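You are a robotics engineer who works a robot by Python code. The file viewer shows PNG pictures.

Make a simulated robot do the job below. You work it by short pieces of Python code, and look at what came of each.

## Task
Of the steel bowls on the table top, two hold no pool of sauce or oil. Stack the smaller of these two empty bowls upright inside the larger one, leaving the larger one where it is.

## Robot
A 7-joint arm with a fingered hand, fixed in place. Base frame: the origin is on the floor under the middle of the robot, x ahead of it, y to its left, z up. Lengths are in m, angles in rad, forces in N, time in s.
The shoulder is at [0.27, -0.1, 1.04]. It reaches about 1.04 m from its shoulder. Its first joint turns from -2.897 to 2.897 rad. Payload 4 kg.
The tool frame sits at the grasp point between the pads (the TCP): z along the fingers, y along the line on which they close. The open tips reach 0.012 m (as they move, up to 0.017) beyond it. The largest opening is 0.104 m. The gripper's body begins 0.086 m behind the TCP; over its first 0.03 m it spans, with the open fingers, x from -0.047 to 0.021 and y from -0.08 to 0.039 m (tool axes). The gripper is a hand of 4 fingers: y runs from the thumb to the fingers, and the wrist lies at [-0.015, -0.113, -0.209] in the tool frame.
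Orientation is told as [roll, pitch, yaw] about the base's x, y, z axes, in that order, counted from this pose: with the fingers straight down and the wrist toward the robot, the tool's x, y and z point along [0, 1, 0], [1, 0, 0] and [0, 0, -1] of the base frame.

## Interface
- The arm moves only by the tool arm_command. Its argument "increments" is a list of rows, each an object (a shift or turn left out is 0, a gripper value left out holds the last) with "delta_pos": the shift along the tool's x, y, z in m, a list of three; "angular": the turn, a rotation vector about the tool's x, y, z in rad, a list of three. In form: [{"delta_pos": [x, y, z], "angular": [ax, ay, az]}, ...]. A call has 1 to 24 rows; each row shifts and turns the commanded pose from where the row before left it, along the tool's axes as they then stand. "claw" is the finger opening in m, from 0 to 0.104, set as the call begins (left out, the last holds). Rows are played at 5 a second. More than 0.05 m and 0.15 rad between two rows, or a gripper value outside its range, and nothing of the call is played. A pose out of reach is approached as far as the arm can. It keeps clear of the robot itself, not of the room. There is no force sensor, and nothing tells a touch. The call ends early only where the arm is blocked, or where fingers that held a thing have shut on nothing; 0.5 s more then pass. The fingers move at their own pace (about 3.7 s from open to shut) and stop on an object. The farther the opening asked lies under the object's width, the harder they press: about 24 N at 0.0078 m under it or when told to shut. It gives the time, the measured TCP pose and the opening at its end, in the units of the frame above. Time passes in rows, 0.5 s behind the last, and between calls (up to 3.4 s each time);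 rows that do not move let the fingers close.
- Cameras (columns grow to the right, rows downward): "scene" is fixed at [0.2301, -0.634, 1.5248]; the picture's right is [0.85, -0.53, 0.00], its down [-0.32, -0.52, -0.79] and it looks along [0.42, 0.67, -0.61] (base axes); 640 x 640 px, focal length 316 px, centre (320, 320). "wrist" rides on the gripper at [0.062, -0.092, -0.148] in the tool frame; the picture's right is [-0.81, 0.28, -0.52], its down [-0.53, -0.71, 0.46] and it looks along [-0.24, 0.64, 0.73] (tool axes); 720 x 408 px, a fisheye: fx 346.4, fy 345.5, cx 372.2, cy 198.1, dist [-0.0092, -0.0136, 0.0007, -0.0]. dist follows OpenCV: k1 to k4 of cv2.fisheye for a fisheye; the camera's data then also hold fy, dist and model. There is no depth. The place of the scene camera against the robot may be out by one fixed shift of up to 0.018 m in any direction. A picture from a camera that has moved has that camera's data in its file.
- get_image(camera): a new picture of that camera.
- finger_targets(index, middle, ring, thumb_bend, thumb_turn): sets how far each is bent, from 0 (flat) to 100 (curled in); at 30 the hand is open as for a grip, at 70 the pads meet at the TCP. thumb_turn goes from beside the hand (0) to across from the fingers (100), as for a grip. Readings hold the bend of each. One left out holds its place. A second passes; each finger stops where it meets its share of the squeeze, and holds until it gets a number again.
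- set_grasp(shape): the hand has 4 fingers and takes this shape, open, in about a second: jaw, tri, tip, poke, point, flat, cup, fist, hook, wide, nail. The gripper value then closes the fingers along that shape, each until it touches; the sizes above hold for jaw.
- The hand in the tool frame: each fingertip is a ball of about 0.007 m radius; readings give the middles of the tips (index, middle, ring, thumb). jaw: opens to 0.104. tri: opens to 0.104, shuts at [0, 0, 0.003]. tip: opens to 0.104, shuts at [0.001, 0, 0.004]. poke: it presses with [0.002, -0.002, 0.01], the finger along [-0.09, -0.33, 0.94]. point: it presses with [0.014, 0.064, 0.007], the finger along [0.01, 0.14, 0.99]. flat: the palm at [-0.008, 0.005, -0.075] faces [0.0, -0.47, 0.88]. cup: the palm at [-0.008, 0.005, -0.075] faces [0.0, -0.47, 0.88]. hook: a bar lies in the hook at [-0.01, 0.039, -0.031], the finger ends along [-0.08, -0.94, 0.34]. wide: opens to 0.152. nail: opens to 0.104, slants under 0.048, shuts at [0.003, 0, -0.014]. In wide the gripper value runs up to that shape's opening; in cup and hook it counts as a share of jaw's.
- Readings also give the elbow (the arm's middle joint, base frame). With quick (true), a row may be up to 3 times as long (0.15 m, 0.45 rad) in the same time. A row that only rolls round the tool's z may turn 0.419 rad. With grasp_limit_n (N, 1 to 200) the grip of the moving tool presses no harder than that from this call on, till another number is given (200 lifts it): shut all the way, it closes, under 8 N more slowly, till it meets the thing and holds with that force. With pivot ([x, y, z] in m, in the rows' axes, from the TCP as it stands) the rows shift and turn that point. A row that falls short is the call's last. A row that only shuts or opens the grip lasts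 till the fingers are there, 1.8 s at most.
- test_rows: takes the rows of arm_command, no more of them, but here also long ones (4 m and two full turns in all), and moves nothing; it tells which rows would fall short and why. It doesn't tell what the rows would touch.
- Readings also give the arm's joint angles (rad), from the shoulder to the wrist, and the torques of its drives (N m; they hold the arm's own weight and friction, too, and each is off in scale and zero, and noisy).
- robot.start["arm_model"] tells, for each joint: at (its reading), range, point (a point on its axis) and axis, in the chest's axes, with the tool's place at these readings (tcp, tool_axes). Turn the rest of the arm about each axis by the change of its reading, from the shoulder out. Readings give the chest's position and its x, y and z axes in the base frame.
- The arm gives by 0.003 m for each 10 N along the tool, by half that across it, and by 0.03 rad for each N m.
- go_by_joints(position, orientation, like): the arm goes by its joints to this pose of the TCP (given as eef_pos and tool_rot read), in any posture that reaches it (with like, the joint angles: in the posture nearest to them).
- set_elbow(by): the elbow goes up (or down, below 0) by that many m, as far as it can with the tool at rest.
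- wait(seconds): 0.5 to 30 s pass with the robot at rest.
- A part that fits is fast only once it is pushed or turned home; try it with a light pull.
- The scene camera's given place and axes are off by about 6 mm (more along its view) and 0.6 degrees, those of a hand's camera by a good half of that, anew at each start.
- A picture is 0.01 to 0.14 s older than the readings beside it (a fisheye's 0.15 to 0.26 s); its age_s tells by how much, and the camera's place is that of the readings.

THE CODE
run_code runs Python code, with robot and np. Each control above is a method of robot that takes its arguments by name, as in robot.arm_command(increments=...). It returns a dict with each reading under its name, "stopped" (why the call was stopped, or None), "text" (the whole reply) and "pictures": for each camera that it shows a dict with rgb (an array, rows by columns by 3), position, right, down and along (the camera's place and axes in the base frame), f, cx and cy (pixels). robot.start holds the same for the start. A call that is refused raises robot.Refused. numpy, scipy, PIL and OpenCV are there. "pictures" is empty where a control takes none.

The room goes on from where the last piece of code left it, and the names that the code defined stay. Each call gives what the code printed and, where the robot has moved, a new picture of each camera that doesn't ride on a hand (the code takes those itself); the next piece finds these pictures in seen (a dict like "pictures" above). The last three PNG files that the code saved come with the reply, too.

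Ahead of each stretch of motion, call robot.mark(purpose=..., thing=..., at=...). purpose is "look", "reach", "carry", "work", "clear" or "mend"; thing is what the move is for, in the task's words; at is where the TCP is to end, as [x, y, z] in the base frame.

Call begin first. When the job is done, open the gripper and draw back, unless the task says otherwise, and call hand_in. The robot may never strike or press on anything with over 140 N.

Request:
begin()

```text
The code runs in /workdir/runs/start0.
clock: 0.0
eef_pos: [0.4867, 0.2491, 1.2356]
tool_rot: [0.001, -0.001, 0.0]
grip_width: 0.1036
shape: jaw
bend: [30.0, 30.0, 30.0, 30.0, 97.0]
fingertips: [[0.0053, 0.0578, 0.0028], [-0.0106, 0.0593, 0.0038], [-0.0291, 0.0595, 0.0001], [0.0003, -0.0595, 0.0024]]
joint angles: [-1.152, -0.164, 0.112, 1.89, -0.63, 1.258, 1.415]
joint torques: [0.0, -7.09, 0.0, -9.6, -0.78, -0.25, 0.07]
elbow: [0.2552, -0.1253, 1.467]
chest position: [0.2753, -0.0013, 1.0383]
chest axes: [[1.0, -0.0002, -0.004], [0.0002, 1.0, 0.0002], [0.004, -0.0002, 1.0]]
at 0 s; pictures: scene
```

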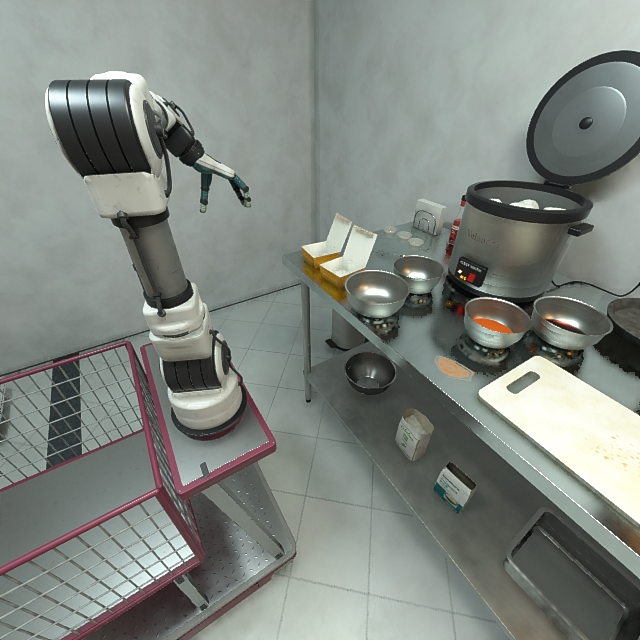

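```python
from PIL import Image
import cv2
print(robot.start.keys())
print(robot.start['arm_model'])
s=robot.get_image(camera='scene'); 
P=s['pictures']['scene']
print({k:v for k,v in P.items() if k!='rgb'})
S0=P
im=Image.fromarray(P['rgb'])
im.crop((320,220,480,360)).resize((1120,980),Image.LANCZOS).save('a.png')
im.crop((280,170,640,430)).resize((1260,910),Image.LANCZOS).save('b.png')
w=robot.get_image(camera='wrist'); W0=w['pictures']['wrist']
print({k:v for k,v in W0.items() if k!='rgb'})
Image.fromarray(W0['rgb']).resize((1440,816),Image.LANCZOS).save('c.png')
```

```text
dict_keys(['stopped', 'text', 'clock', 'eef_pos', 'tool_rot', 'grip_width', 'shape', 'bend', 'fingertips', 'joint angles', 'joint torques', 'elbow', 'chest position', 'chest axes', 'pictures', 'arm_model'])
{'at': [-1.15139, -0.16476, 0.11135, 1.89002, -0.63041, 1.25891, 1.41459], 'range': [[-2.86234, 2.86234], [-1.46608, 2.05949], [-2.56563, 2.56563], [0.03491, 2.56563], [-2.86234, 2.86234], [-2.00713, 2.00713], [-3.00197, 3.00197]], 'point': [[-0.0036, -0.0998, -0.1431], [-0.0042, -0.0998, 0.0009], [-0.0131, -0.1188, 0.1263], [-0.0222, -0.1255, 0.4256], [0.0154, -0.0062, 0.4466], [0.0932, 0.2341, 0.4073], [0.1357, 0.2341, 0.3517]], 'axis': [[0.004, -0.0002, -1.0], [-0.9133, 0.4072, -0.0037], [-0.0707, -0.1495, 0.9862], [-0.9522, 0.3046, -0.0221], [0.3042, 0.9401, -0.1539], [-0.7846, 0.1557, -0.6001], [0.6075, -0.0002, -0.7943]], 'slides': [False, False, False, False, False, False, False], 'tcp': [0.2082, 0.2491, 0.1989], 'tool_axes': [[0.0002, 1.0, -0.0001], [1.0, -0.0002, 0.0071], [0.0071, -0.0001, -1.0]]}
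{'position': array([ 0.2301, -0.634 ,  1.5248]), 'right': array([ 0.8478, -0.5303,  0.    ]), 'down': array([-0.3239, -0.5178, -0.7918]), 'along': array([ 0.4199,  0.6713, -0.6108]), 'f': 315.6, 'cx': 320.0, 'cy': 320.0, 'age_s': 0.101}
{'position': array([0.3956, 0.3113, 1.3846]), 'right': array([ 0.2751, -0.8106,  0.517 ]), 'down': array([-0.7136, -0.5325, -0.4552]), 'along': array([ 0.6442, -0.2438, -0.7249]), 'f': 346.4, 'cx': 372.2, 'cy': 198.1, 'fy': 345.5, 'dist': array([-0.0092, -0.0136,  0.0007, -0.    ]), 'model': 'fisheye', 'age_s': 0.204}
at 0 s; pictures: a.png, b.png, c.png
```

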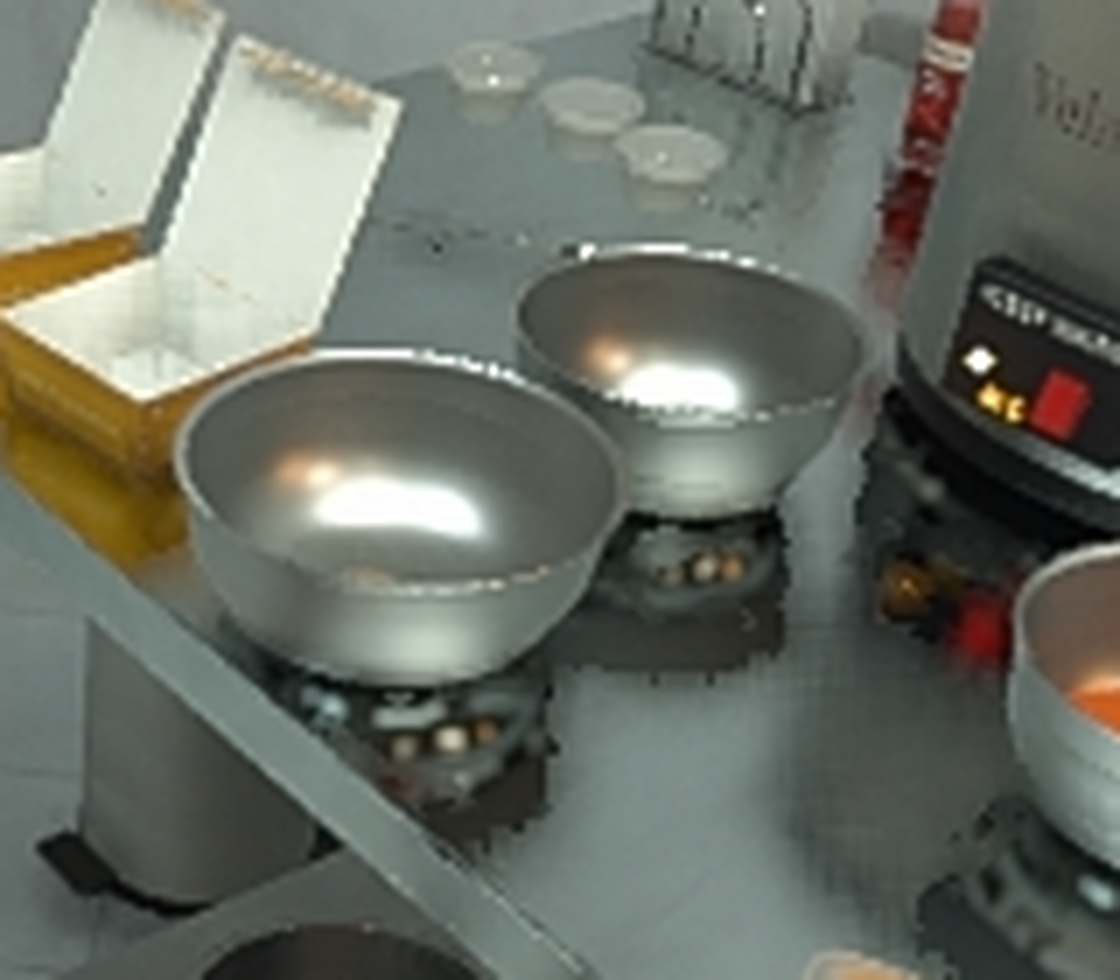

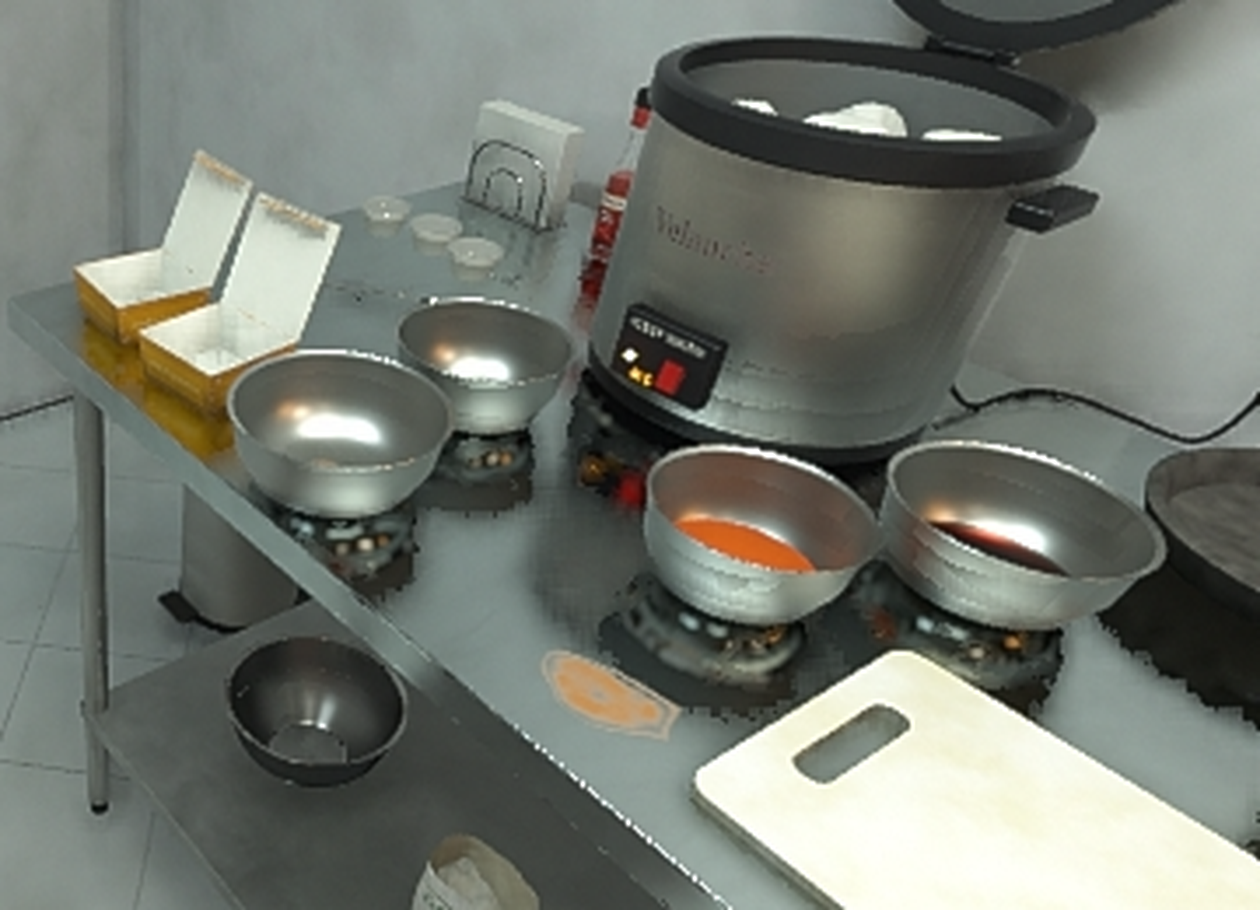

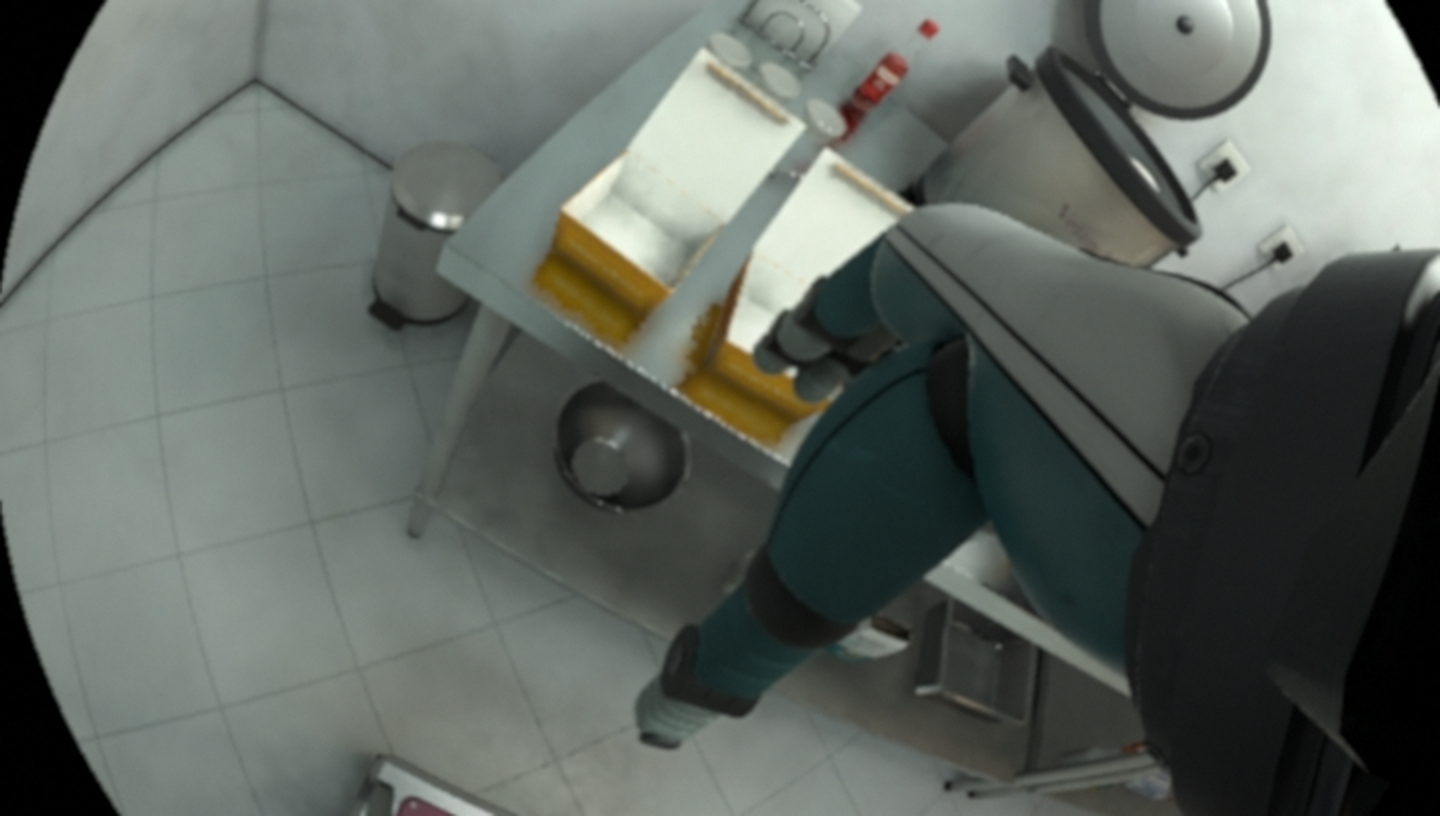

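```python
def ray(P,u,v):
    if P.get('model')=='fisheye':
        K=np.array([[P['f'],0,P['cx']],[0,P['fy'],P['cy']],[0,0,1]])
        xd=(u-P['cx'])/P['f']; yd=(v-P['cy'])/P['fy']
        td=np.hypot(xd,yd); t=td; k=P['dist']
        for _ in range(20):
            t=td/(1+k[0]*t**2+k[1]*t**4+k[2]*t**6+k[3]*t**8)
        s=np.sin(t)/max(td,1e-9)
        d=xd*s*P['right']+yd*s*P['down']+np.cos(t)*P['along']
    else:
        d=(u-P['cx'])/P['f']*P['right']+(v-P['cy'])/P['f']*P['down']+P['along']
    return d/np.linalg.norm(d)
def proj(P,X):
    X=np.atleast_2d(X)-P['position']
    x=X@P['right'];y=X@P['down'];z=X@P['along']
    if P.get('model')=='fisheye':
        r=np.hypot(x,y);t=np.arctan2(r,z);k=P['dist']
        td=t*(1+k[0]*t**2+k[1]*t**4+k[2]*t**6+k[3]*t**8)
        return np.c_[P['cx']+P['f']*td*x/r,P['cy']+P['fy']*td*y/r]
    return np.c_[P['cx']+P['f']*x/z,P['cy']+P['f']*y/z]
def onz(P,u,v,z):
    d=ray(P,u,v);return P['position']+d*(z-P['position'][2])/d[2]
def tri(obs):
    A=np.zeros((3,3));b=np.zeros(3)
    for P,u,v in obs:
        d=ray(P,u,v);M=np.eye(3)-np.outer(d,d);A+=M;b+=M@P['position']
    X=np.linalg.solve(A,b)
    return X,[np.round(proj(P,X)[0]-[u,v],1) for P,u,v in obs]
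def crop(P,box,sc,name,grid=10,pts=None):
    x0,y0,x1,y1=box
    a=np.array(Image.fromarray(P['rgb']).crop(box).resize(((x1-x0)*sc,(y1-y0)*sc),Image.BICUBIC)).copy()
    if grid:
        for x in range((x0//grid+1)*grid,x1,grid):
            X=int((x-x0+.5)*sc);cv2.line(a,(X,0),(X,8),(255,255,0),1);cv2.putText(a,str(x),(X-12,20),0,.4,(255,255,0),1)
        for y in range((y0//grid+1)*grid,y1,grid):
            Y=int((y-y0+.5)*sc);cv2.line(a,(0,Y),(8,Y),(255,255,0),1);cv2.putText(a,str(y),(10,Y+4),0,.4,(255,255,0),1)
    if pts is not None:
        for p in pts:
            cv2.circle(a,(int(round((p[0]-x0+.5)*sc)),int(round((p[1]-y0+.5)*sc))),1,(255,0,0),-1)
    Image.fromarray(a).save(name)
B=lambda x,y:(280+x/3.5-.5,170+y/3.5-.5)
C=lambda x,y:(x/2-.5,y/2-.5)
for n,b,c in [('corner',(8,300),(445,247)),('box1 front left',(74,267),(560,208)),('box1 front right',(118,309),(670,290)),('box1 lid left',(199,150),(703,48)),('box1 lid right',(252,181),(805,125)),('box2 lid left',(258,193),(826,148)),('box2 front left',(138,333),(726,341)),('cup1',(386,208),(730,50)),('cup2',(436,226),(779,79)),('cup3',(476,250),(825,118)),('bottlecap',(645,95),(929,27))]:
    print(n,*tri([(S0,*B(*b)),(W0,*C(*c))]))
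crop(S0,(335,245,455,335),9,'a.png')
```

```text
corner [0.72649134 0.44235634 0.95591908] [array([ 1.2, -1.3]), array([-2.6,  3.8])]
box1 front left [0.78051394 0.38107818 1.00735752] [array([ 1. , -1.4]), array([-2.3,  3.5])]
box1 front right [0.77385816 0.27389159 1.00406641] [array([ 1.2, -1.7]), array([-2.7,  4. ])]
box1 lid left [0.93296147 0.3674389  1.11321704] [array([ 0.4, -1.2]), array([-1.4,  2.3])]
box1 lid right [0.92479769 0.25871318 1.11331964] [array([ 0.4, -1.1]), array([-1.3,  1.9])]
box2 lid left [0.9143858  0.23360214 1.11174368] [array([ 0.6, -1.4]), array([-1.6,  2.4])]
box2 front left [0.76234816 0.21633599 1.00422797] [array([ 1.2, -1.5]), array([-2.4,  3.6])]
cup1 [1.22970506 0.36751437 0.98542241] [array([ 0.5, -1.1]), array([-1. ,  1.7])]
cup2 [1.24599452 0.2931552  0.98371358] [array([ 0.5, -1.2]), array([-1. ,  1.6])]
cup3 [1.23451541 0.21390504 0.98315154] [array([ 0.5, -1. ]), array([-0.9,  1.4])]
bottlecap [1.4150402  0.16934991 1.13726949] [array([-0.4,  1.2]), array([ 0.9, -1.2])]
at 0 s; pictures: a.png
```

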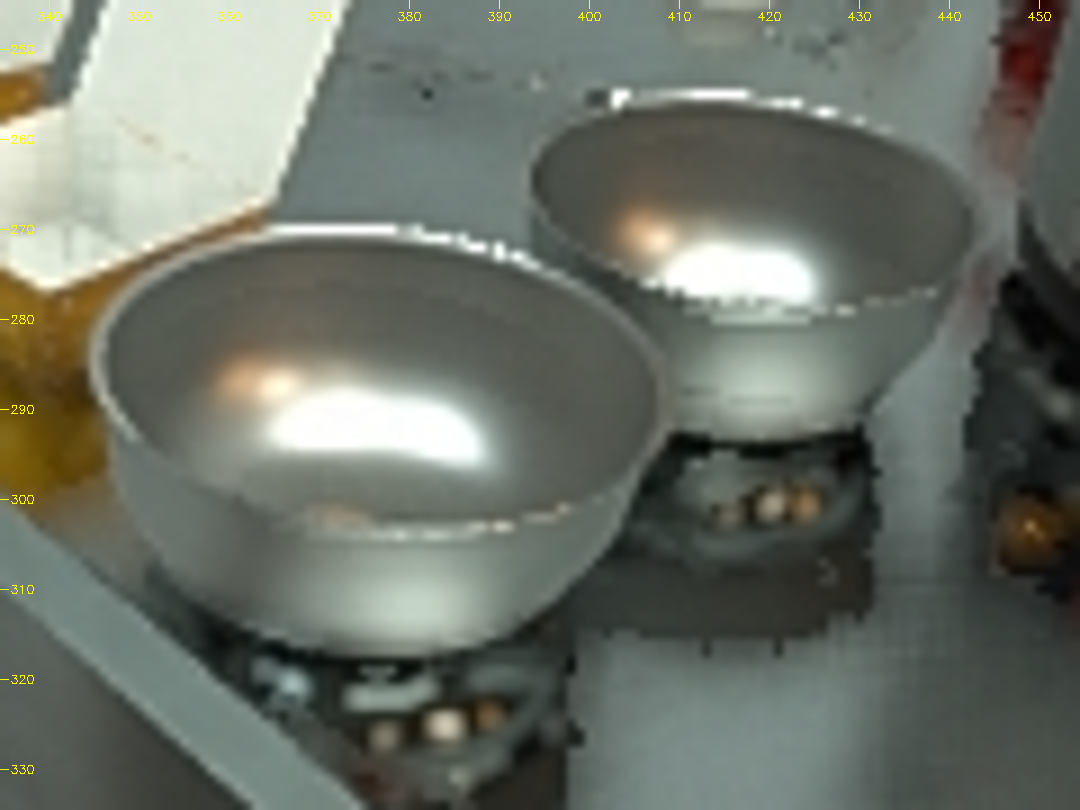

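```python
from scipy.optimize import least_squares
A_=lambda x,y:(335+x/9-.5,245+y/9-.5)
rimL=[A_(*p) for p in [(95,360),(120,300),(190,252),(280,231),(380,231),(480,247),(560,275),(630,325),(668,395),(640,460),(560,511),(480,528),(400,533),(310,527),(200,492),(125,430)]]
rimS=[A_(*p) for p in [(530,185),(550,138),(620,103),(700,94),(790,104),(860,121),(930,160),(978,220),(965,265),(925,295),(850,309),(780,311),(700,300),(640,280),(560,237)]]
def fitc(P,pts,z):
    X=np.array([onz(P,*p,z) for p in pts])[:,:2]
    r=least_squares(lambda q:np.linalg.norm(X-q[:2],axis=1)-q[2],[*X.mean(0),.08])
    return r.x,np.std(r.fun)
for z in (1.0,1.02,1.03,1.04):
    print(z,fitc(S0,rimL,z),fitc(S0,rimS,z))
for z in (.94,.95,.96):
    print(z,onz(S0,*A_(390,660),z),onz(S0,*A_(760,442),z))
print('cooker',[onz(S0,*B(*p),.96) for p in [(590,370),(640,420),(750,455),(850,465),(940,410)]])
crop(S0,(440,160,640,360),5,'a.png',20)
crop(S0,(130,80,290,240),6,'b.png',20)
```

```text
1.0 (array([ 8.37211194e-01, -2.69855466e-05,  1.01206625e-01]), np.float64(0.0015176181082061078)) (array([1.04347068, 0.02141734, 0.08663597]), np.float64(0.00157584533418303))
1.02 (array([ 0.81407433, -0.02418754,  0.09734967]), np.float64(0.0014597820522531497)) (array([ 1.01247332, -0.00356045,  0.08333429]), np.float64(0.0015157902528497899))
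1.03 (array([ 0.8025059 , -0.03626782,  0.09542119]), np.float64(0.001430864024276652)) (array([ 0.99697464, -0.01604935,  0.08168345]), np.float64(0.0014857627121832135))
1.04 (array([ 0.79093747, -0.0483481 ,  0.09349271]), np.float64(0.0014019459963001426)) (array([ 0.98147597, -0.02853825,  0.08003262]), np.float64(0.0014557351715166035))
0.94 [ 0.78796505 -0.07594566  0.94      ] [ 0.99550164 -0.04517672  0.94      ]
0.95 [ 0.77842564 -0.08548831  0.95      ] [ 0.98241338 -0.05524551  0.95      ]
0.96 [ 0.76888622 -0.09503097  0.96      ] [ 0.96932512 -0.06531431  0.96      ]
cooker [array([ 1.14783311, -0.03391007,  0.96      ]), array([ 1.11133803, -0.12431852,  0.96      ]), array([ 1.14669697, -0.21706684,  0.96      ]), array([ 1.2086928 , -0.27487666,  0.96      ]), array([ 1.37318267, -0.26668737,  0.96      ])]
at 0 s; pictures: a.png, b.png
```

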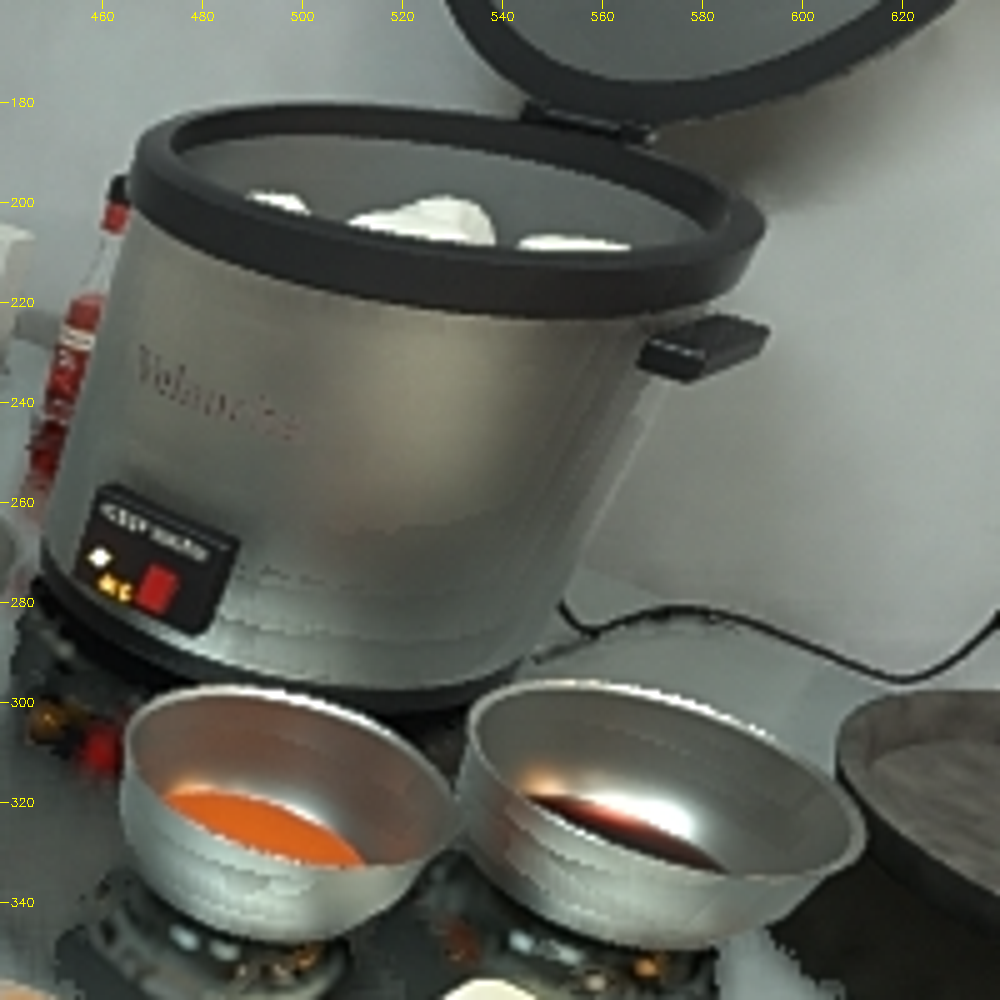

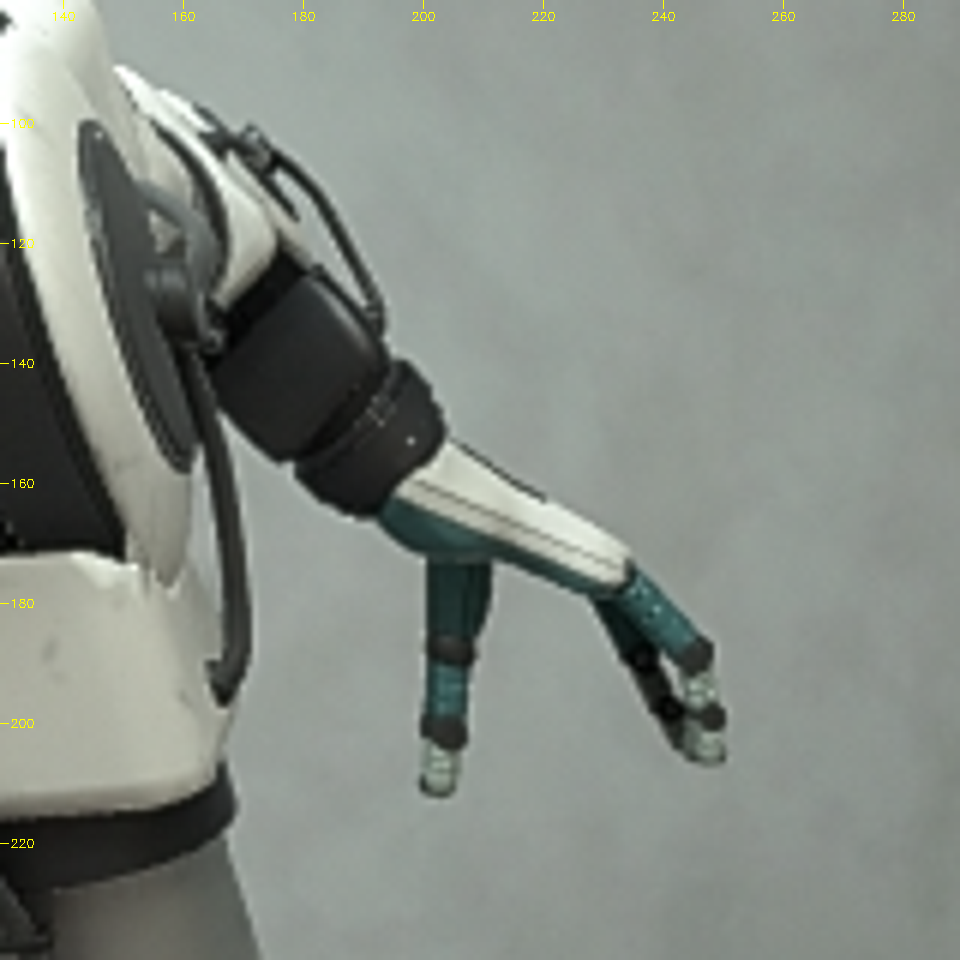

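```python
from scipy.spatial.transform import Rotation as Ro, Slerp
R0=np.array([[0,1,0],[1,0,0],[0,0,-1.]])
def Rof(rot): return Ro.from_euler('xyz',rot).as_matrix()@R0
def rotof(R): return Ro.from_matrix(R@R0.T).as_euler('xyz')
def Rg(yaw,tilt,roll=0): return Rof(np.radians([roll,-tilt,yaw]))
def rows_from(poses):
    rows=[]
    for (p0,Ra),(p1,Rb) in zip(poses[:-1],poses[1:]):
        rows.append({'delta_pos':(Ra.T@(p1-p0)).tolist(),'angular':Ro.from_matrix(Ra.T@Rb).as_rotvec().tolist()})
    return rows
def path(p0,Ra,p1,Rb,n,ctrl=(),ease=True):
    pts=[np.array(p0,float)]+[np.array(c,float) for c in ctrl]+[np.array(p1,float)]
    sl=Slerp([0,1],Ro.from_matrix([Ra,Rb]));out=[]
    for t in np.linspace(0,1,n+1):
        s=(0.35*t+0.65*(3*t*t-2*t**3)) if ease else t
        s=min(max(s,0),1)
        q=list(pts)
        while len(q)>1:q=[a*(1-s)+b*s for a,b in zip(q[:-1],q[1:])]
        out.append((q[0],sl(s).as_matrix()))
    return out
def pose(r): return np.array(r['eef_pos']),Rof(r['tool_rot'])
p_s,R_s=pose(robot.start)
camT={k:R_s.T@W0[k] for k in('right','down','along')};camp=R_s.T@(W0['position']-p_s)
def wcam(p,R):
    Q=dict(W0);Q['position']=p+R@camp
    for k in camT:Q[k]=R@camT[k]
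    return Q
def circ(c,r,n=90,nrm=None):
    t=np.linspace(0,2*np.pi,n,endpoint=False)
    X=np.c_[r*np.cos(t),r*np.sin(t),0*t]
    if nrm is not None:
        nrm=np.array(nrm)/np.linalg.norm(nrm);a=np.cross([0,1,0],nrm);a/=np.linalg.norm(a);b=np.cross(nrm,a)
        X=X@np.array([a,b,nrm])
    return X+c
cL=np.array([.803,-.035,1.03]);cS=np.array([1.005,-.01,1.025])
Rp=Rg(55,15);print(Rp)
ims=[]
for pp in ([.92,-.14,1.15],[.935,-.11,1.11]):
    Q=wcam(np.array(pp),Rp);a=W0['rgb'].copy()
    for c,r in((cL,.096),(cS,.083),(cS-[0,0,.07],.04)):
        for u in proj(Q,circ(c,r)):cv2.circle(a,(int(u[0]),int(u[1])),1,(255,0,0),-1)
    ims.append(a)
Image.fromarray(np.vstack(ims)).save('a.png')
g=cS+[-.08*np.cos(np.radians(55)),-.08*np.sin(np.radians(55)),-.022]
for tilt in (15,35):
    Rq=Rg(55,tilt)
    t=robot.test_rows(increments=rows_from([(p_s,R_s),(np.array([.92,-.14,1.15]),Rp),(g,Rq),(g+[0,0,.1],Rq),(g+cL-cS+[0,0,.1],Rq),(g+cL-cS,Rq)]))
    print(t['text'])
D=lambda x,y:(440+x/5-.5,160+y/5-.5)
print('orange',fitc(S0,[D(*p) for p in [(125,735),(170,695),(240,688),(340,712),(420,760),(458,820),(410,860),(330,866),(230,840),(150,790)]],1.025))
for z in(1.2,1.24,1.28):print('cooker',z,fitc(S0,[D(*p) for p in [(133,155),(200,113),(330,100),(500,112),(680,160),(765,220),(700,260),(560,268),(380,250),(220,210)]],z))
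```

```text
[[-8.19152044e-01  5.54032293e-01  1.48452506e-01]
 [ 5.73576436e-01  7.91240115e-01  2.12012150e-01]
 [-1.38777878e-17  2.58819045e-01 -9.65925826e-01]]
every row is in reach
fingertips at the last pose, as now bent (base frame): [[0.785, -0.051, 1.02], [0.799, -0.06, 1.02], [0.813, -0.071, 1.023], [0.725, -0.147, 0.991]]
every row is in reach
fingertips at the last pose, as now bent (base frame): [[0.78, -0.057, 1.039], [0.795, -0.066, 1.039], [0.808, -0.078, 1.042], [0.73, -0.14, 0.973]]
orange (array([ 0.98615179, -0.31040797,  0.07964702]), np.float64(0.0009915496932405591))
cooker 1.2 (array([ 1.44562507, -0.04722564,  0.19673661]), np.float64(0.005868759997141403))
cooker 1.24 (array([ 1.29592987, -0.11948849,  0.17250796]), np.float64(0.005146006302912176))
cooker 1.28 (array([ 1.14623466, -0.19175135,  0.14827931]), np.float64(0.004423252608682925))
at 0 s; pictures: scene, a.png
```

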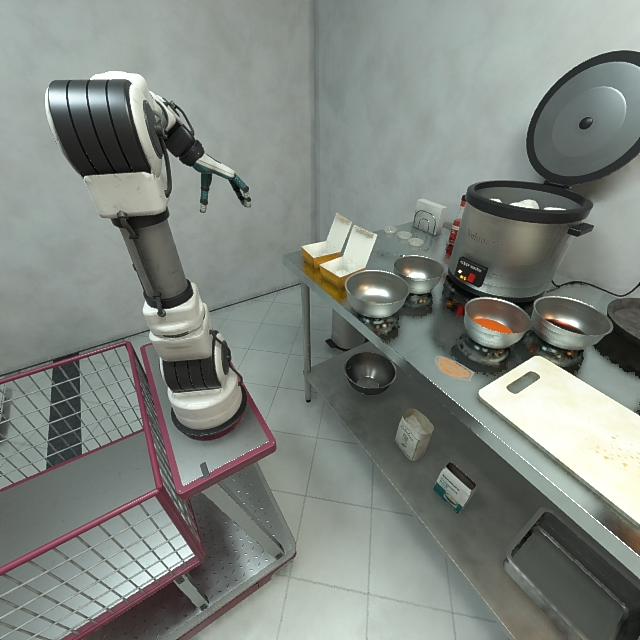

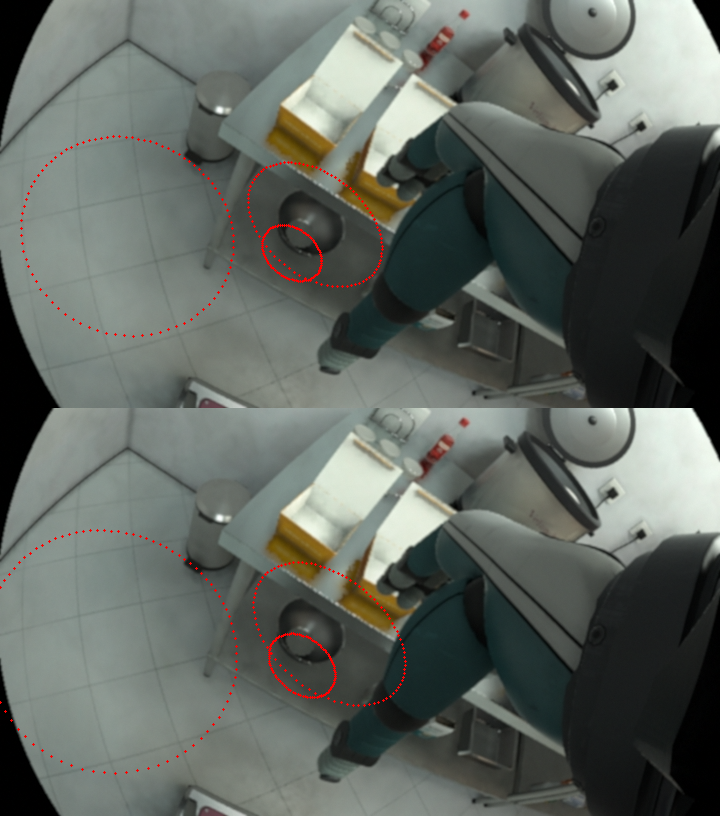

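```python
p1=np.array([.928,-.12,1.135])
rows=rows_from(path(p_s,R_s,p1,Rp,18,ctrl=[[.8,-.08,1.24]]))
print(max(np.linalg.norm(r['delta_pos']) for r in rows))
print(robot.test_rows(increments=rows)['text'])
robot.mark(purpose='reach',thing='smaller empty steel bowl',at=g.tolist())
r=robot.arm_command(increments=rows,claw=0.045);print(r['text'])
def snap():
    a=robot.get_image(camera='scene')['pictures']['scene'];b=robot.get_image(camera='wrist')['pictures']['wrist'];return a,b
S1,W1=snap()
crop(W1,(0,0,720,408),2,'a.png',40)
crop(S1,(320,140,500,340),5,'b.png',20)
```

```text
0.048414092068480255
every row is in reach
fingertips at the last pose, as now bent (base frame): [[0.956, -0.071, 1.147], [0.97, -0.079, 1.146], [0.984, -0.09, 1.15], [0.895, -0.167, 1.118]]
clock: 4.8
eef_pos: [0.9277, -0.1181, 1.1353]
tool_rot: [0.004, -0.262, 0.962]
grip_width: 0.0445
shape: jaw
bend: [53.0, 53.0, 53.0, 52.0, 100.0]
fingertips: [[0.006, 0.0296, 0.0044], [-0.0112, 0.029, 0.0046], [-0.0266, 0.0298, -0.0002], [-0.0001, -0.0305, 0.0023]]
joint angles: [-2.108, -0.998, -1.583, 1.45, -0.449, 0.869, -0.726]
joint torques: [0.51, 23.68, 9.84, -5.09, 0.59, -0.83, 0.1]
elbow: [0.4862, -0.3872, 1.2704]
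joints allow a turn about the tool's z of: [2.443, -1.396]
chest position: [0.2752, -0.0013, 1.0393]
chest axes: [[1.0, 0.0, -0.0044], [0.0, 1.0, 0.001], [0.0044, -0.001, 1.0]]
at 5 s; pictures: scene, a.png, b.png
```

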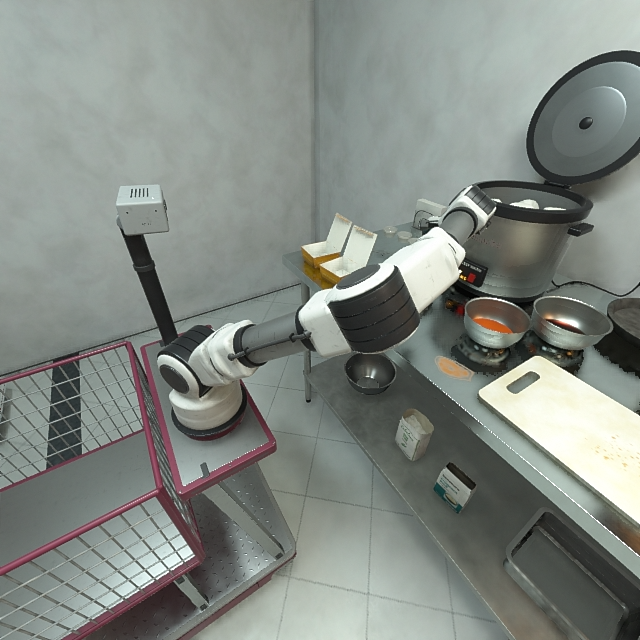

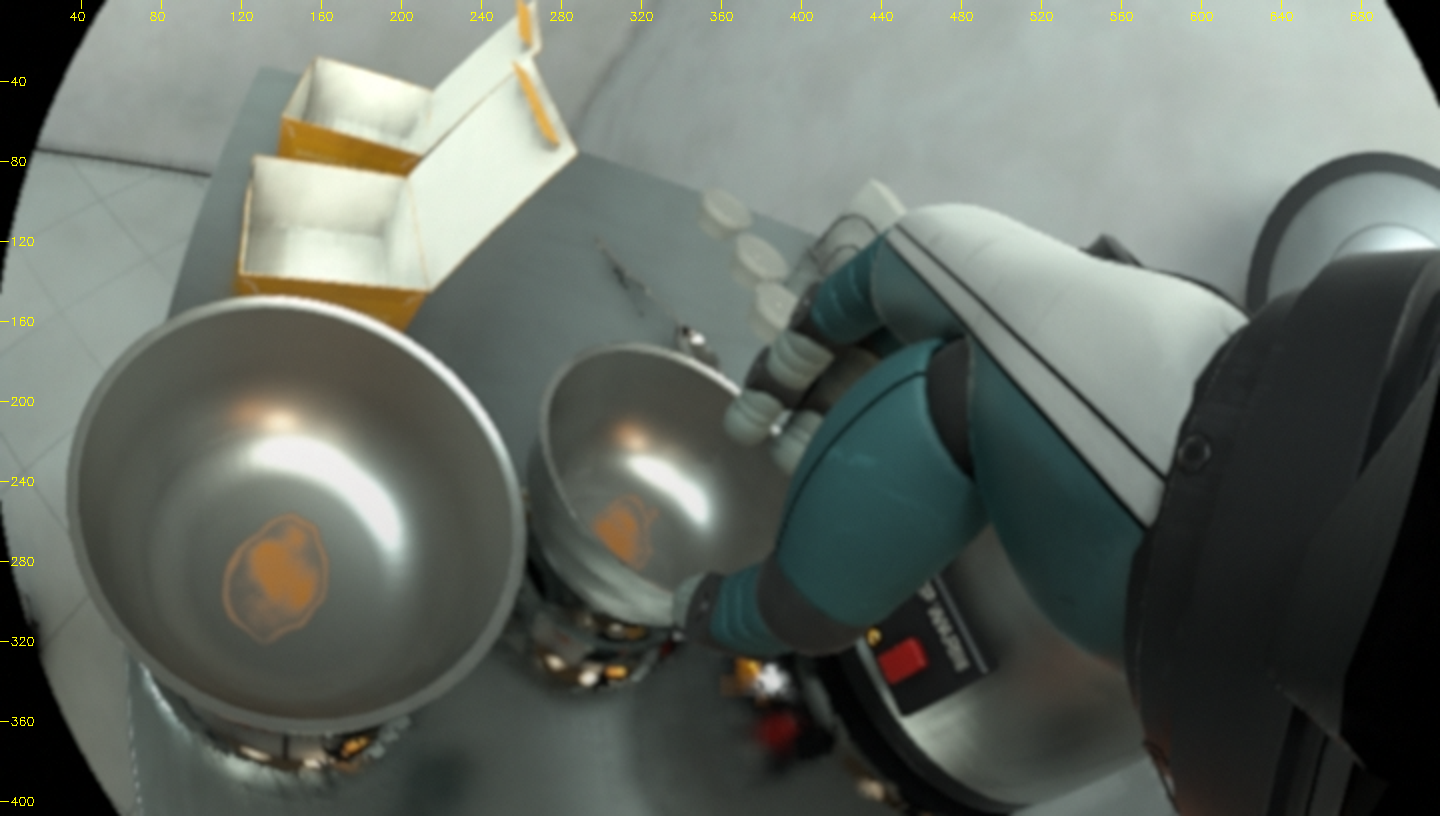

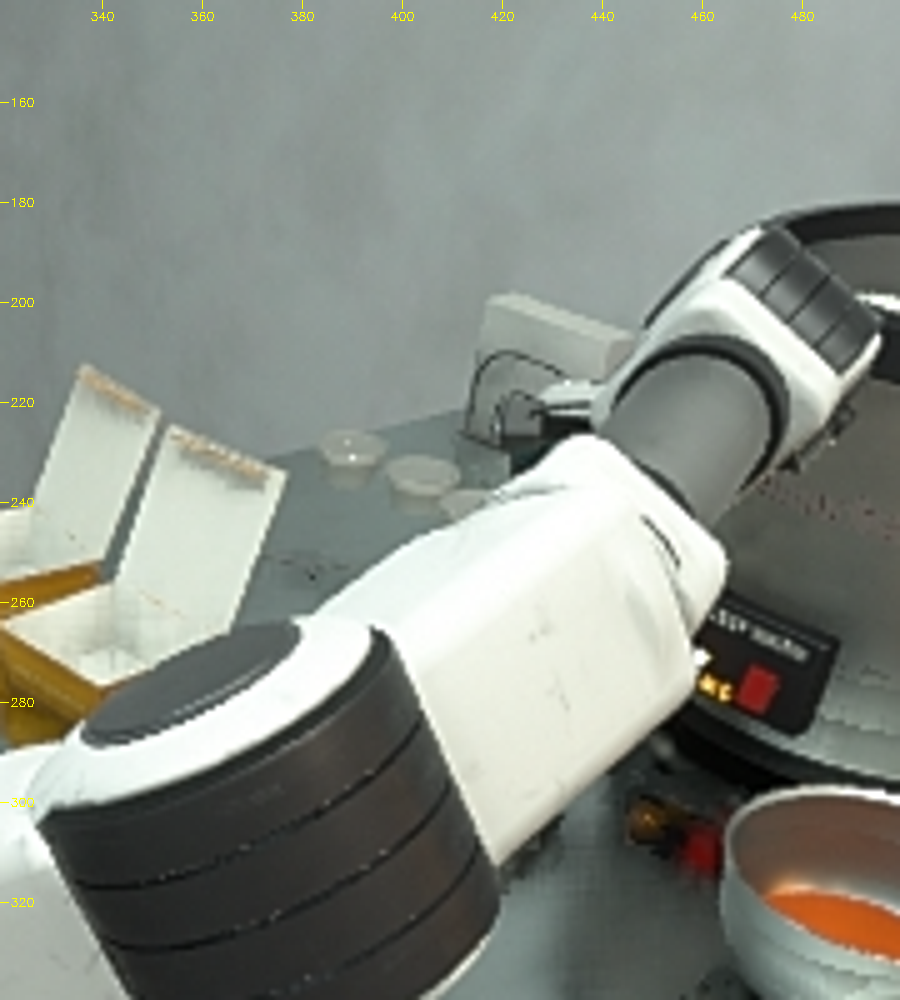

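```python
crop(W1,(20,135,280,385),4,'a.png',20)
crop(W1,(250,155,430,345),6,'b.png',20)
```

```text
at 5 s; pictures: a.png, b.png
```

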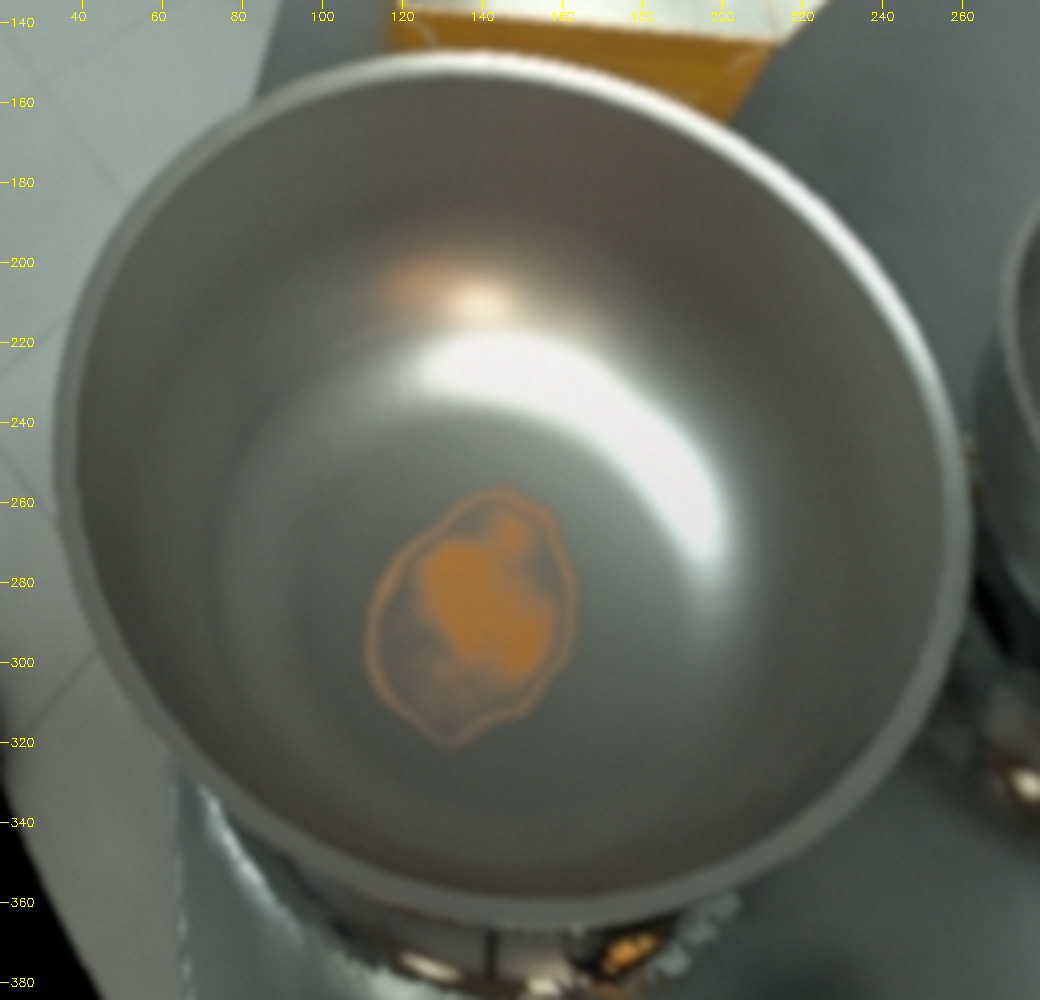

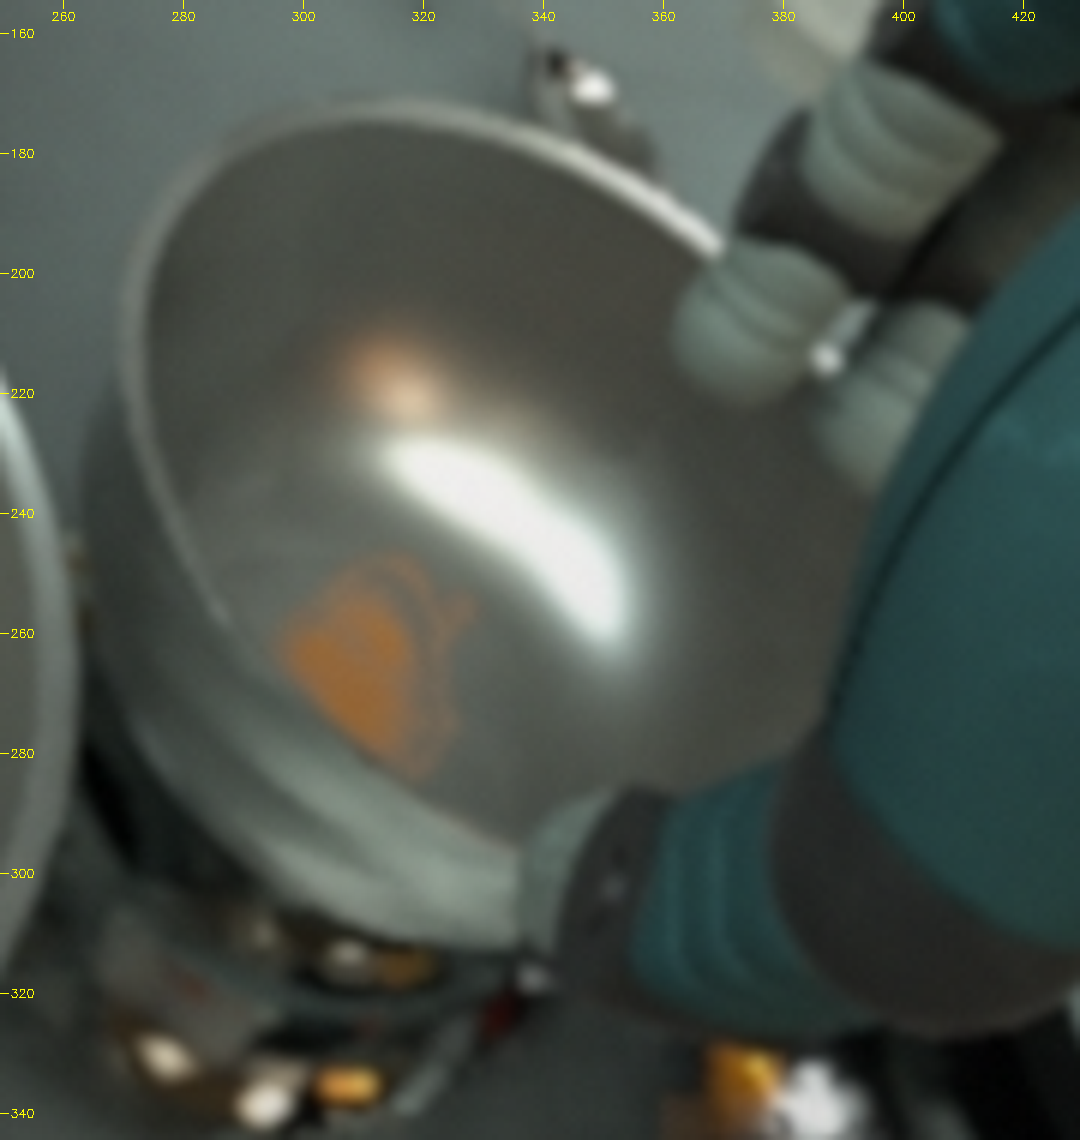

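```python
E=lambda x,y:(20+x/4-.5,135+y/4-.5);F=lambda x,y:(250+x/6-.5,155+y/6-.5)
wL=[E(*p) for p in [(65,440),(80,310),(135,205),(250,115),(380,70),(480,62),(600,85),(720,140),(830,225),(915,350),(955,480),(950,600),(895,725),(800,830),(680,892),(550,912),(420,895),(290,840),(180,740),(90,590)]]
wS=[F(*p) for p in [(133,330),(148,240),(200,168),(280,125),(390,110),(490,126),(570,155),(650,198),(710,242),(143,430),(175,525),(220,610),(300,700),(430,805),(500,848)]]
G=lambda x,y:(130+x/6-.5,80+y/6-.5)
shared=[ # S0, W0, W1
 (B(8,300),C(445,247),C(258,68)),
 (B(74,267),C(560,208),C(318,58)),
 (B(118,309),C(670,290),C(283,117)),
 (B(199,150),C(703,48),None),
 (B(252,181),C(805,125),C(541,45)),
 (B(258,193),C(826,148),None),
 (B(138,333),C(726,341),C(254,156)),
 (B(212,380),None,C(238,273)),
 (B(341,225),None,C(577,152)),
 (B(386,208),C(730,50),C(727,210)),
 (B(436,226),C(779,79),C(762,256)),
 (B(476,250),C(825,118),None)]
def adjS(P,q):
    Q=dict(P);Rr=Ro.from_rotvec(q[3:6]).as_matrix();Q['position']=P['position']+q[:3]
    for k in('right','down','along'):Q[k]=Rr@P[k]
    return Q
def adjW(P,q):
    M=np.array([P['right'],P['down'],P['along']]).T;Q=dict(P);Q['position']=P['position']+M@q[:3]
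    M=M@Ro.from_rotvec(q[3:6]).as_matrix();Q['right'],Q['down'],Q['along']=M.T
    return Q
def cres(P,pts,c,r,nrm=None):
    U=proj(P,circ(c,r,360,nrm));out=[]
    for p in pts:
        i=np.argmin(np.linalg.norm(U-p,axis=1));t=U[(i+1)%360]-U[i-1];t/=np.linalg.norm(t);d=p-U[i]
        out.append(t[0]*d[1]-t[1]*d[0])
    return np.array(out)
X0=[tri([(P,*u) for P,u in zip((S0,W0,W1),s) if u])[0] for s in shared]
pa,Ra=pose(r);ft0=np.array(robot.start['fingertips']);ft1=np.array(r['fingertips'])
print(proj(S0,p_s+ft0@R_s.T),G(438,778),G(708,745));print(proj(W1,pa+ft1@Ra.T),F(738,340));print(proj(W0,p_s+ft0@R_s.T))
def res(q):
    s,w0,w1=adjS(S0,q[:6]),adjW(W0,q[6:12]),adjW(W1,q[6:12]);o=[q[:3]/.01,q[3:6]/.008,q[6:9]/.003,q[9:12]/.005]
    o+=[cres(s,rimL,q[12:15],q[15])/.7,cres(w1,wL,q[12:15],q[15])/1,cres(s,rimS,q[16:19],q[19])/.7,cres(w1,wS,q[16:19],q[19])/1]
    for X,sh in zip(q[20:].reshape(-1,3),shared):
        for P,u in zip((s,w0,w1),sh):
            if u:o.append((proj(P,X)[0]-u)/.8)
    o.append((proj(s,p_s+R_s@ft0[3])[0]-G(438,778))/1)
    o.append((proj(w1,pa+Ra@ft1[0])[0]-F(738,340))/2.5)
    return np.concatenate(o)
sol=least_squares(res,np.r_[np.zeros(12),cL,.096,cS,.083,np.ravel(X0)],x_scale=.01,loss='soft_l1')
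np.set_printoptions(precision=4,suppress=True)
q=sol.x;print(q[:6],q[6:12],q[12:16],q[16:20]);print(q[20:].reshape(-1,3));print(np.round(sol.fun,1))
print(np.sqrt(np.diag(np.linalg.inv(sol.jac.T@sol.jac)))[:20])
```

```text
[[248.79581805 204.89563679]
 [251.46111074 206.69391622]
 [253.89625594 207.1820064 ]
 [208.62085587 212.69859372]] (202.5, 209.16666666666666) (247.5, 203.66666666666669)
[[374.082026   219.15274534]
 [396.7322554  234.73285568]
 [421.39885626 243.27995112]
 [353.21058914 314.11600393]] (372.5, 211.16666666666666)
[[385.79915648 187.28069913]
 [405.01018998 199.57976609]
 [430.07215384 211.64773308]
 [330.11510439 369.47421036]]
[ 0.0094 -0.0082 -0.0025 -0.0045 -0.004  -0.003 ] [ 0.0006  0.0036 -0.0011 -0.0041 -0.0042 -0.0024] [ 0.8253 -0.0391  1.0186  0.0954] [ 1.0253 -0.017   1.0183  0.0833]
[[0.7427 0.4471 0.9368]
 [0.7999 0.3836 0.9895]
 [0.7888 0.2708 0.9905]
 [0.9557 0.3693 1.1004]
 [0.9439 0.2558 1.1025]
 [0.933  0.2296 1.101 ]
 [0.7769 0.2115 0.9914]
 [0.7877 0.0995 0.9916]
 [0.9458 0.1151 1.1019]
 [1.2579 0.3694 0.9689]
 [1.2707 0.2925 0.9701]
 [1.2589 0.2105 0.9688]]
[ 0.9 -0.8 -0.3 -0.6 -0.5 -0.4  0.2  1.2 -0.4 -0.8 -0.8 -0.5 -0.1  0.1
  0.7  0.8  0.5  0.7  0.9  0.5  0.4 -0.5 -0.  -0.1  0.3  1.1  1.3  0.1
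 -0.7  1.   1.4 -0.6 -0.7 -0.  -0.3 -0.4  0.3 -0.1  0.2 -0.1 -1.1 -0.1
  0.4  0.3  0.1  0.3 -1.  -0.5 -0.7 -0.7  0.1  0.3  0.1  0.3 -0.5 -1.
 -0.6  0.3  0.   0.3  0.4  0.   0.1 -0.3  0.4  0.1 -0.4 -0.2  0.1  0.3
  0.5  0.5 -0.2  0.   0.5 -0.3 -0.2  0.6 -0.2  0.2  0.   0.   0.1 -0.1
  0.4  0.2 -0.  -0.2 -0.2 -0.   0.2 -0.5 -0.2  0.6  0.3 -0.1  0.2 -0.5
 -0.1  0.2 -0.  -0.3  0.2 -0.4 -0.3  0.3  0.2 -0.5 -0.1  0.2  0.2 -0.3
 -0.  -0.4 -0.4  0.2 -0.5 -1.2  0.   0.3  0.   0.4  0.  -0.1 -0.   0.1
 -0.1  0.2  0.1 -0.1 -0.4 -0.3  0.1 -0.2 -0.1  0.3 -0.1  0.4  0.1 -0.2
 -0.3  1.2  0.8  0.2]
[0.0054 0.0047 0.0052 0.0048 0.0045 0.0047 0.0018 0.0017 0.0026 0.0036
 0.004  0.0035 0.002  0.0024 0.0032 0.0009 0.0041 0.0036 0.0045 0.0013]
at 5 s; pictures: none, as the robot has not moved
```

```python
qs,qw=q[:6].copy(),q[6:12].copy();cL=q[12:15].copy();rL=q[15];cS=q[16:19].copy();rS=q[19]
s0=adjS(S0,qs);w1=adjW(W1,qw)
silS=[F(*p) for p in [(112,385),(88,450),(79,520),(90,640),(130,740),(200,830),(300,905),(400,940),(500,950)]]
silS2=[A_(*p) for p in [(965,285),(935,345),(895,385),(865,420),(820,435),(760,443),(700,435),(670,428)]]
silL=[A_(*p) for p in [(108,440),(115,490),(150,565),(200,612),(270,645),(330,657),(400,658),(470,647),(540,615),(590,575),(625,520),(645,470)]]
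def hull(P,sil,c,z):
    sil=np.array(sil);t=np.linspace(0,len(sil)-1,100)
    from scipy.interpolate import CubicSpline
    ss=CubicSpline(np.arange(len(sil)),sil)(t)
    d=[np.linalg.norm(onz(P,*u,z)[:2]-c[:2]) for u in ss];return round(min(d),4),int(np.argmin(d))
for z in np.arange(.935,1.02,.005):print(round(z,3),hull(w1,silS,cS,z),hull(s0,silS2,cS,z),hull(s0,silL,cL,z))
```

```text
0.935 (np.float64(0.0527), 66) (np.float64(0.0361), 89) (np.float64(0.0508), 50)
0.94 (np.float64(0.0563), 66) (np.float64(0.0442), 91) (np.float64(0.0573), 51)
0.945 (np.float64(0.0599), 67) (np.float64(0.0524), 92) (np.float64(0.0639), 52)
0.95 (np.float64(0.0628), 90) (np.float64(0.0605), 93) (np.float64(0.0703), 54)
0.955 (np.float64(0.0653), 93) (np.float64(0.0657), 32) (np.float64(0.0751), 68)
0.96 (np.float64(0.0677), 96) (np.float64(0.0676), 29) (np.float64(0.0792), 71)
0.965 (np.float64(0.0701), 98) (np.float64(0.0697), 27) (np.float64(0.0831), 75)
0.97 (np.float64(0.0725), 99) (np.float64(0.0721), 24) (np.float64(0.0851), 11)
0.975 (np.float64(0.0743), 5) (np.float64(0.0747), 21) (np.float64(0.0869), 10)
0.98 (np.float64(0.0751), 2) (np.float64(0.0772), 17) (np.float64(0.0885), 7)
0.985 (np.float64(0.0758), 0) (np.float64(0.0794), 12) (np.float64(0.0889), 0)
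0.99 (np.float64(0.0768), 0) (np.float64(0.0808), 7) (np.float64(0.0893), 0)
0.995 (np.float64(0.078), 0) (np.float64(0.0812), 2) (np.float64(0.0904), 0)
1.0 (np.float64(0.0795), 0) (np.float64(0.081), 0) (np.float64(0.0921), 0)
1.005 (np.float64(0.0813), 0) (np.float64(0.0816), 0) (np.float64(0.0931), 99)
1.01 (np.float64(0.0833), 0) (np.float64(0.0833), 0) (np.float64(0.0944), 99)
1.015 (np.float64(0.0855), 0) (np.float64(0.086), 0) (np.float64(0.0963), 99)
at 5 s; pictures: none, as the robot has not moved
```

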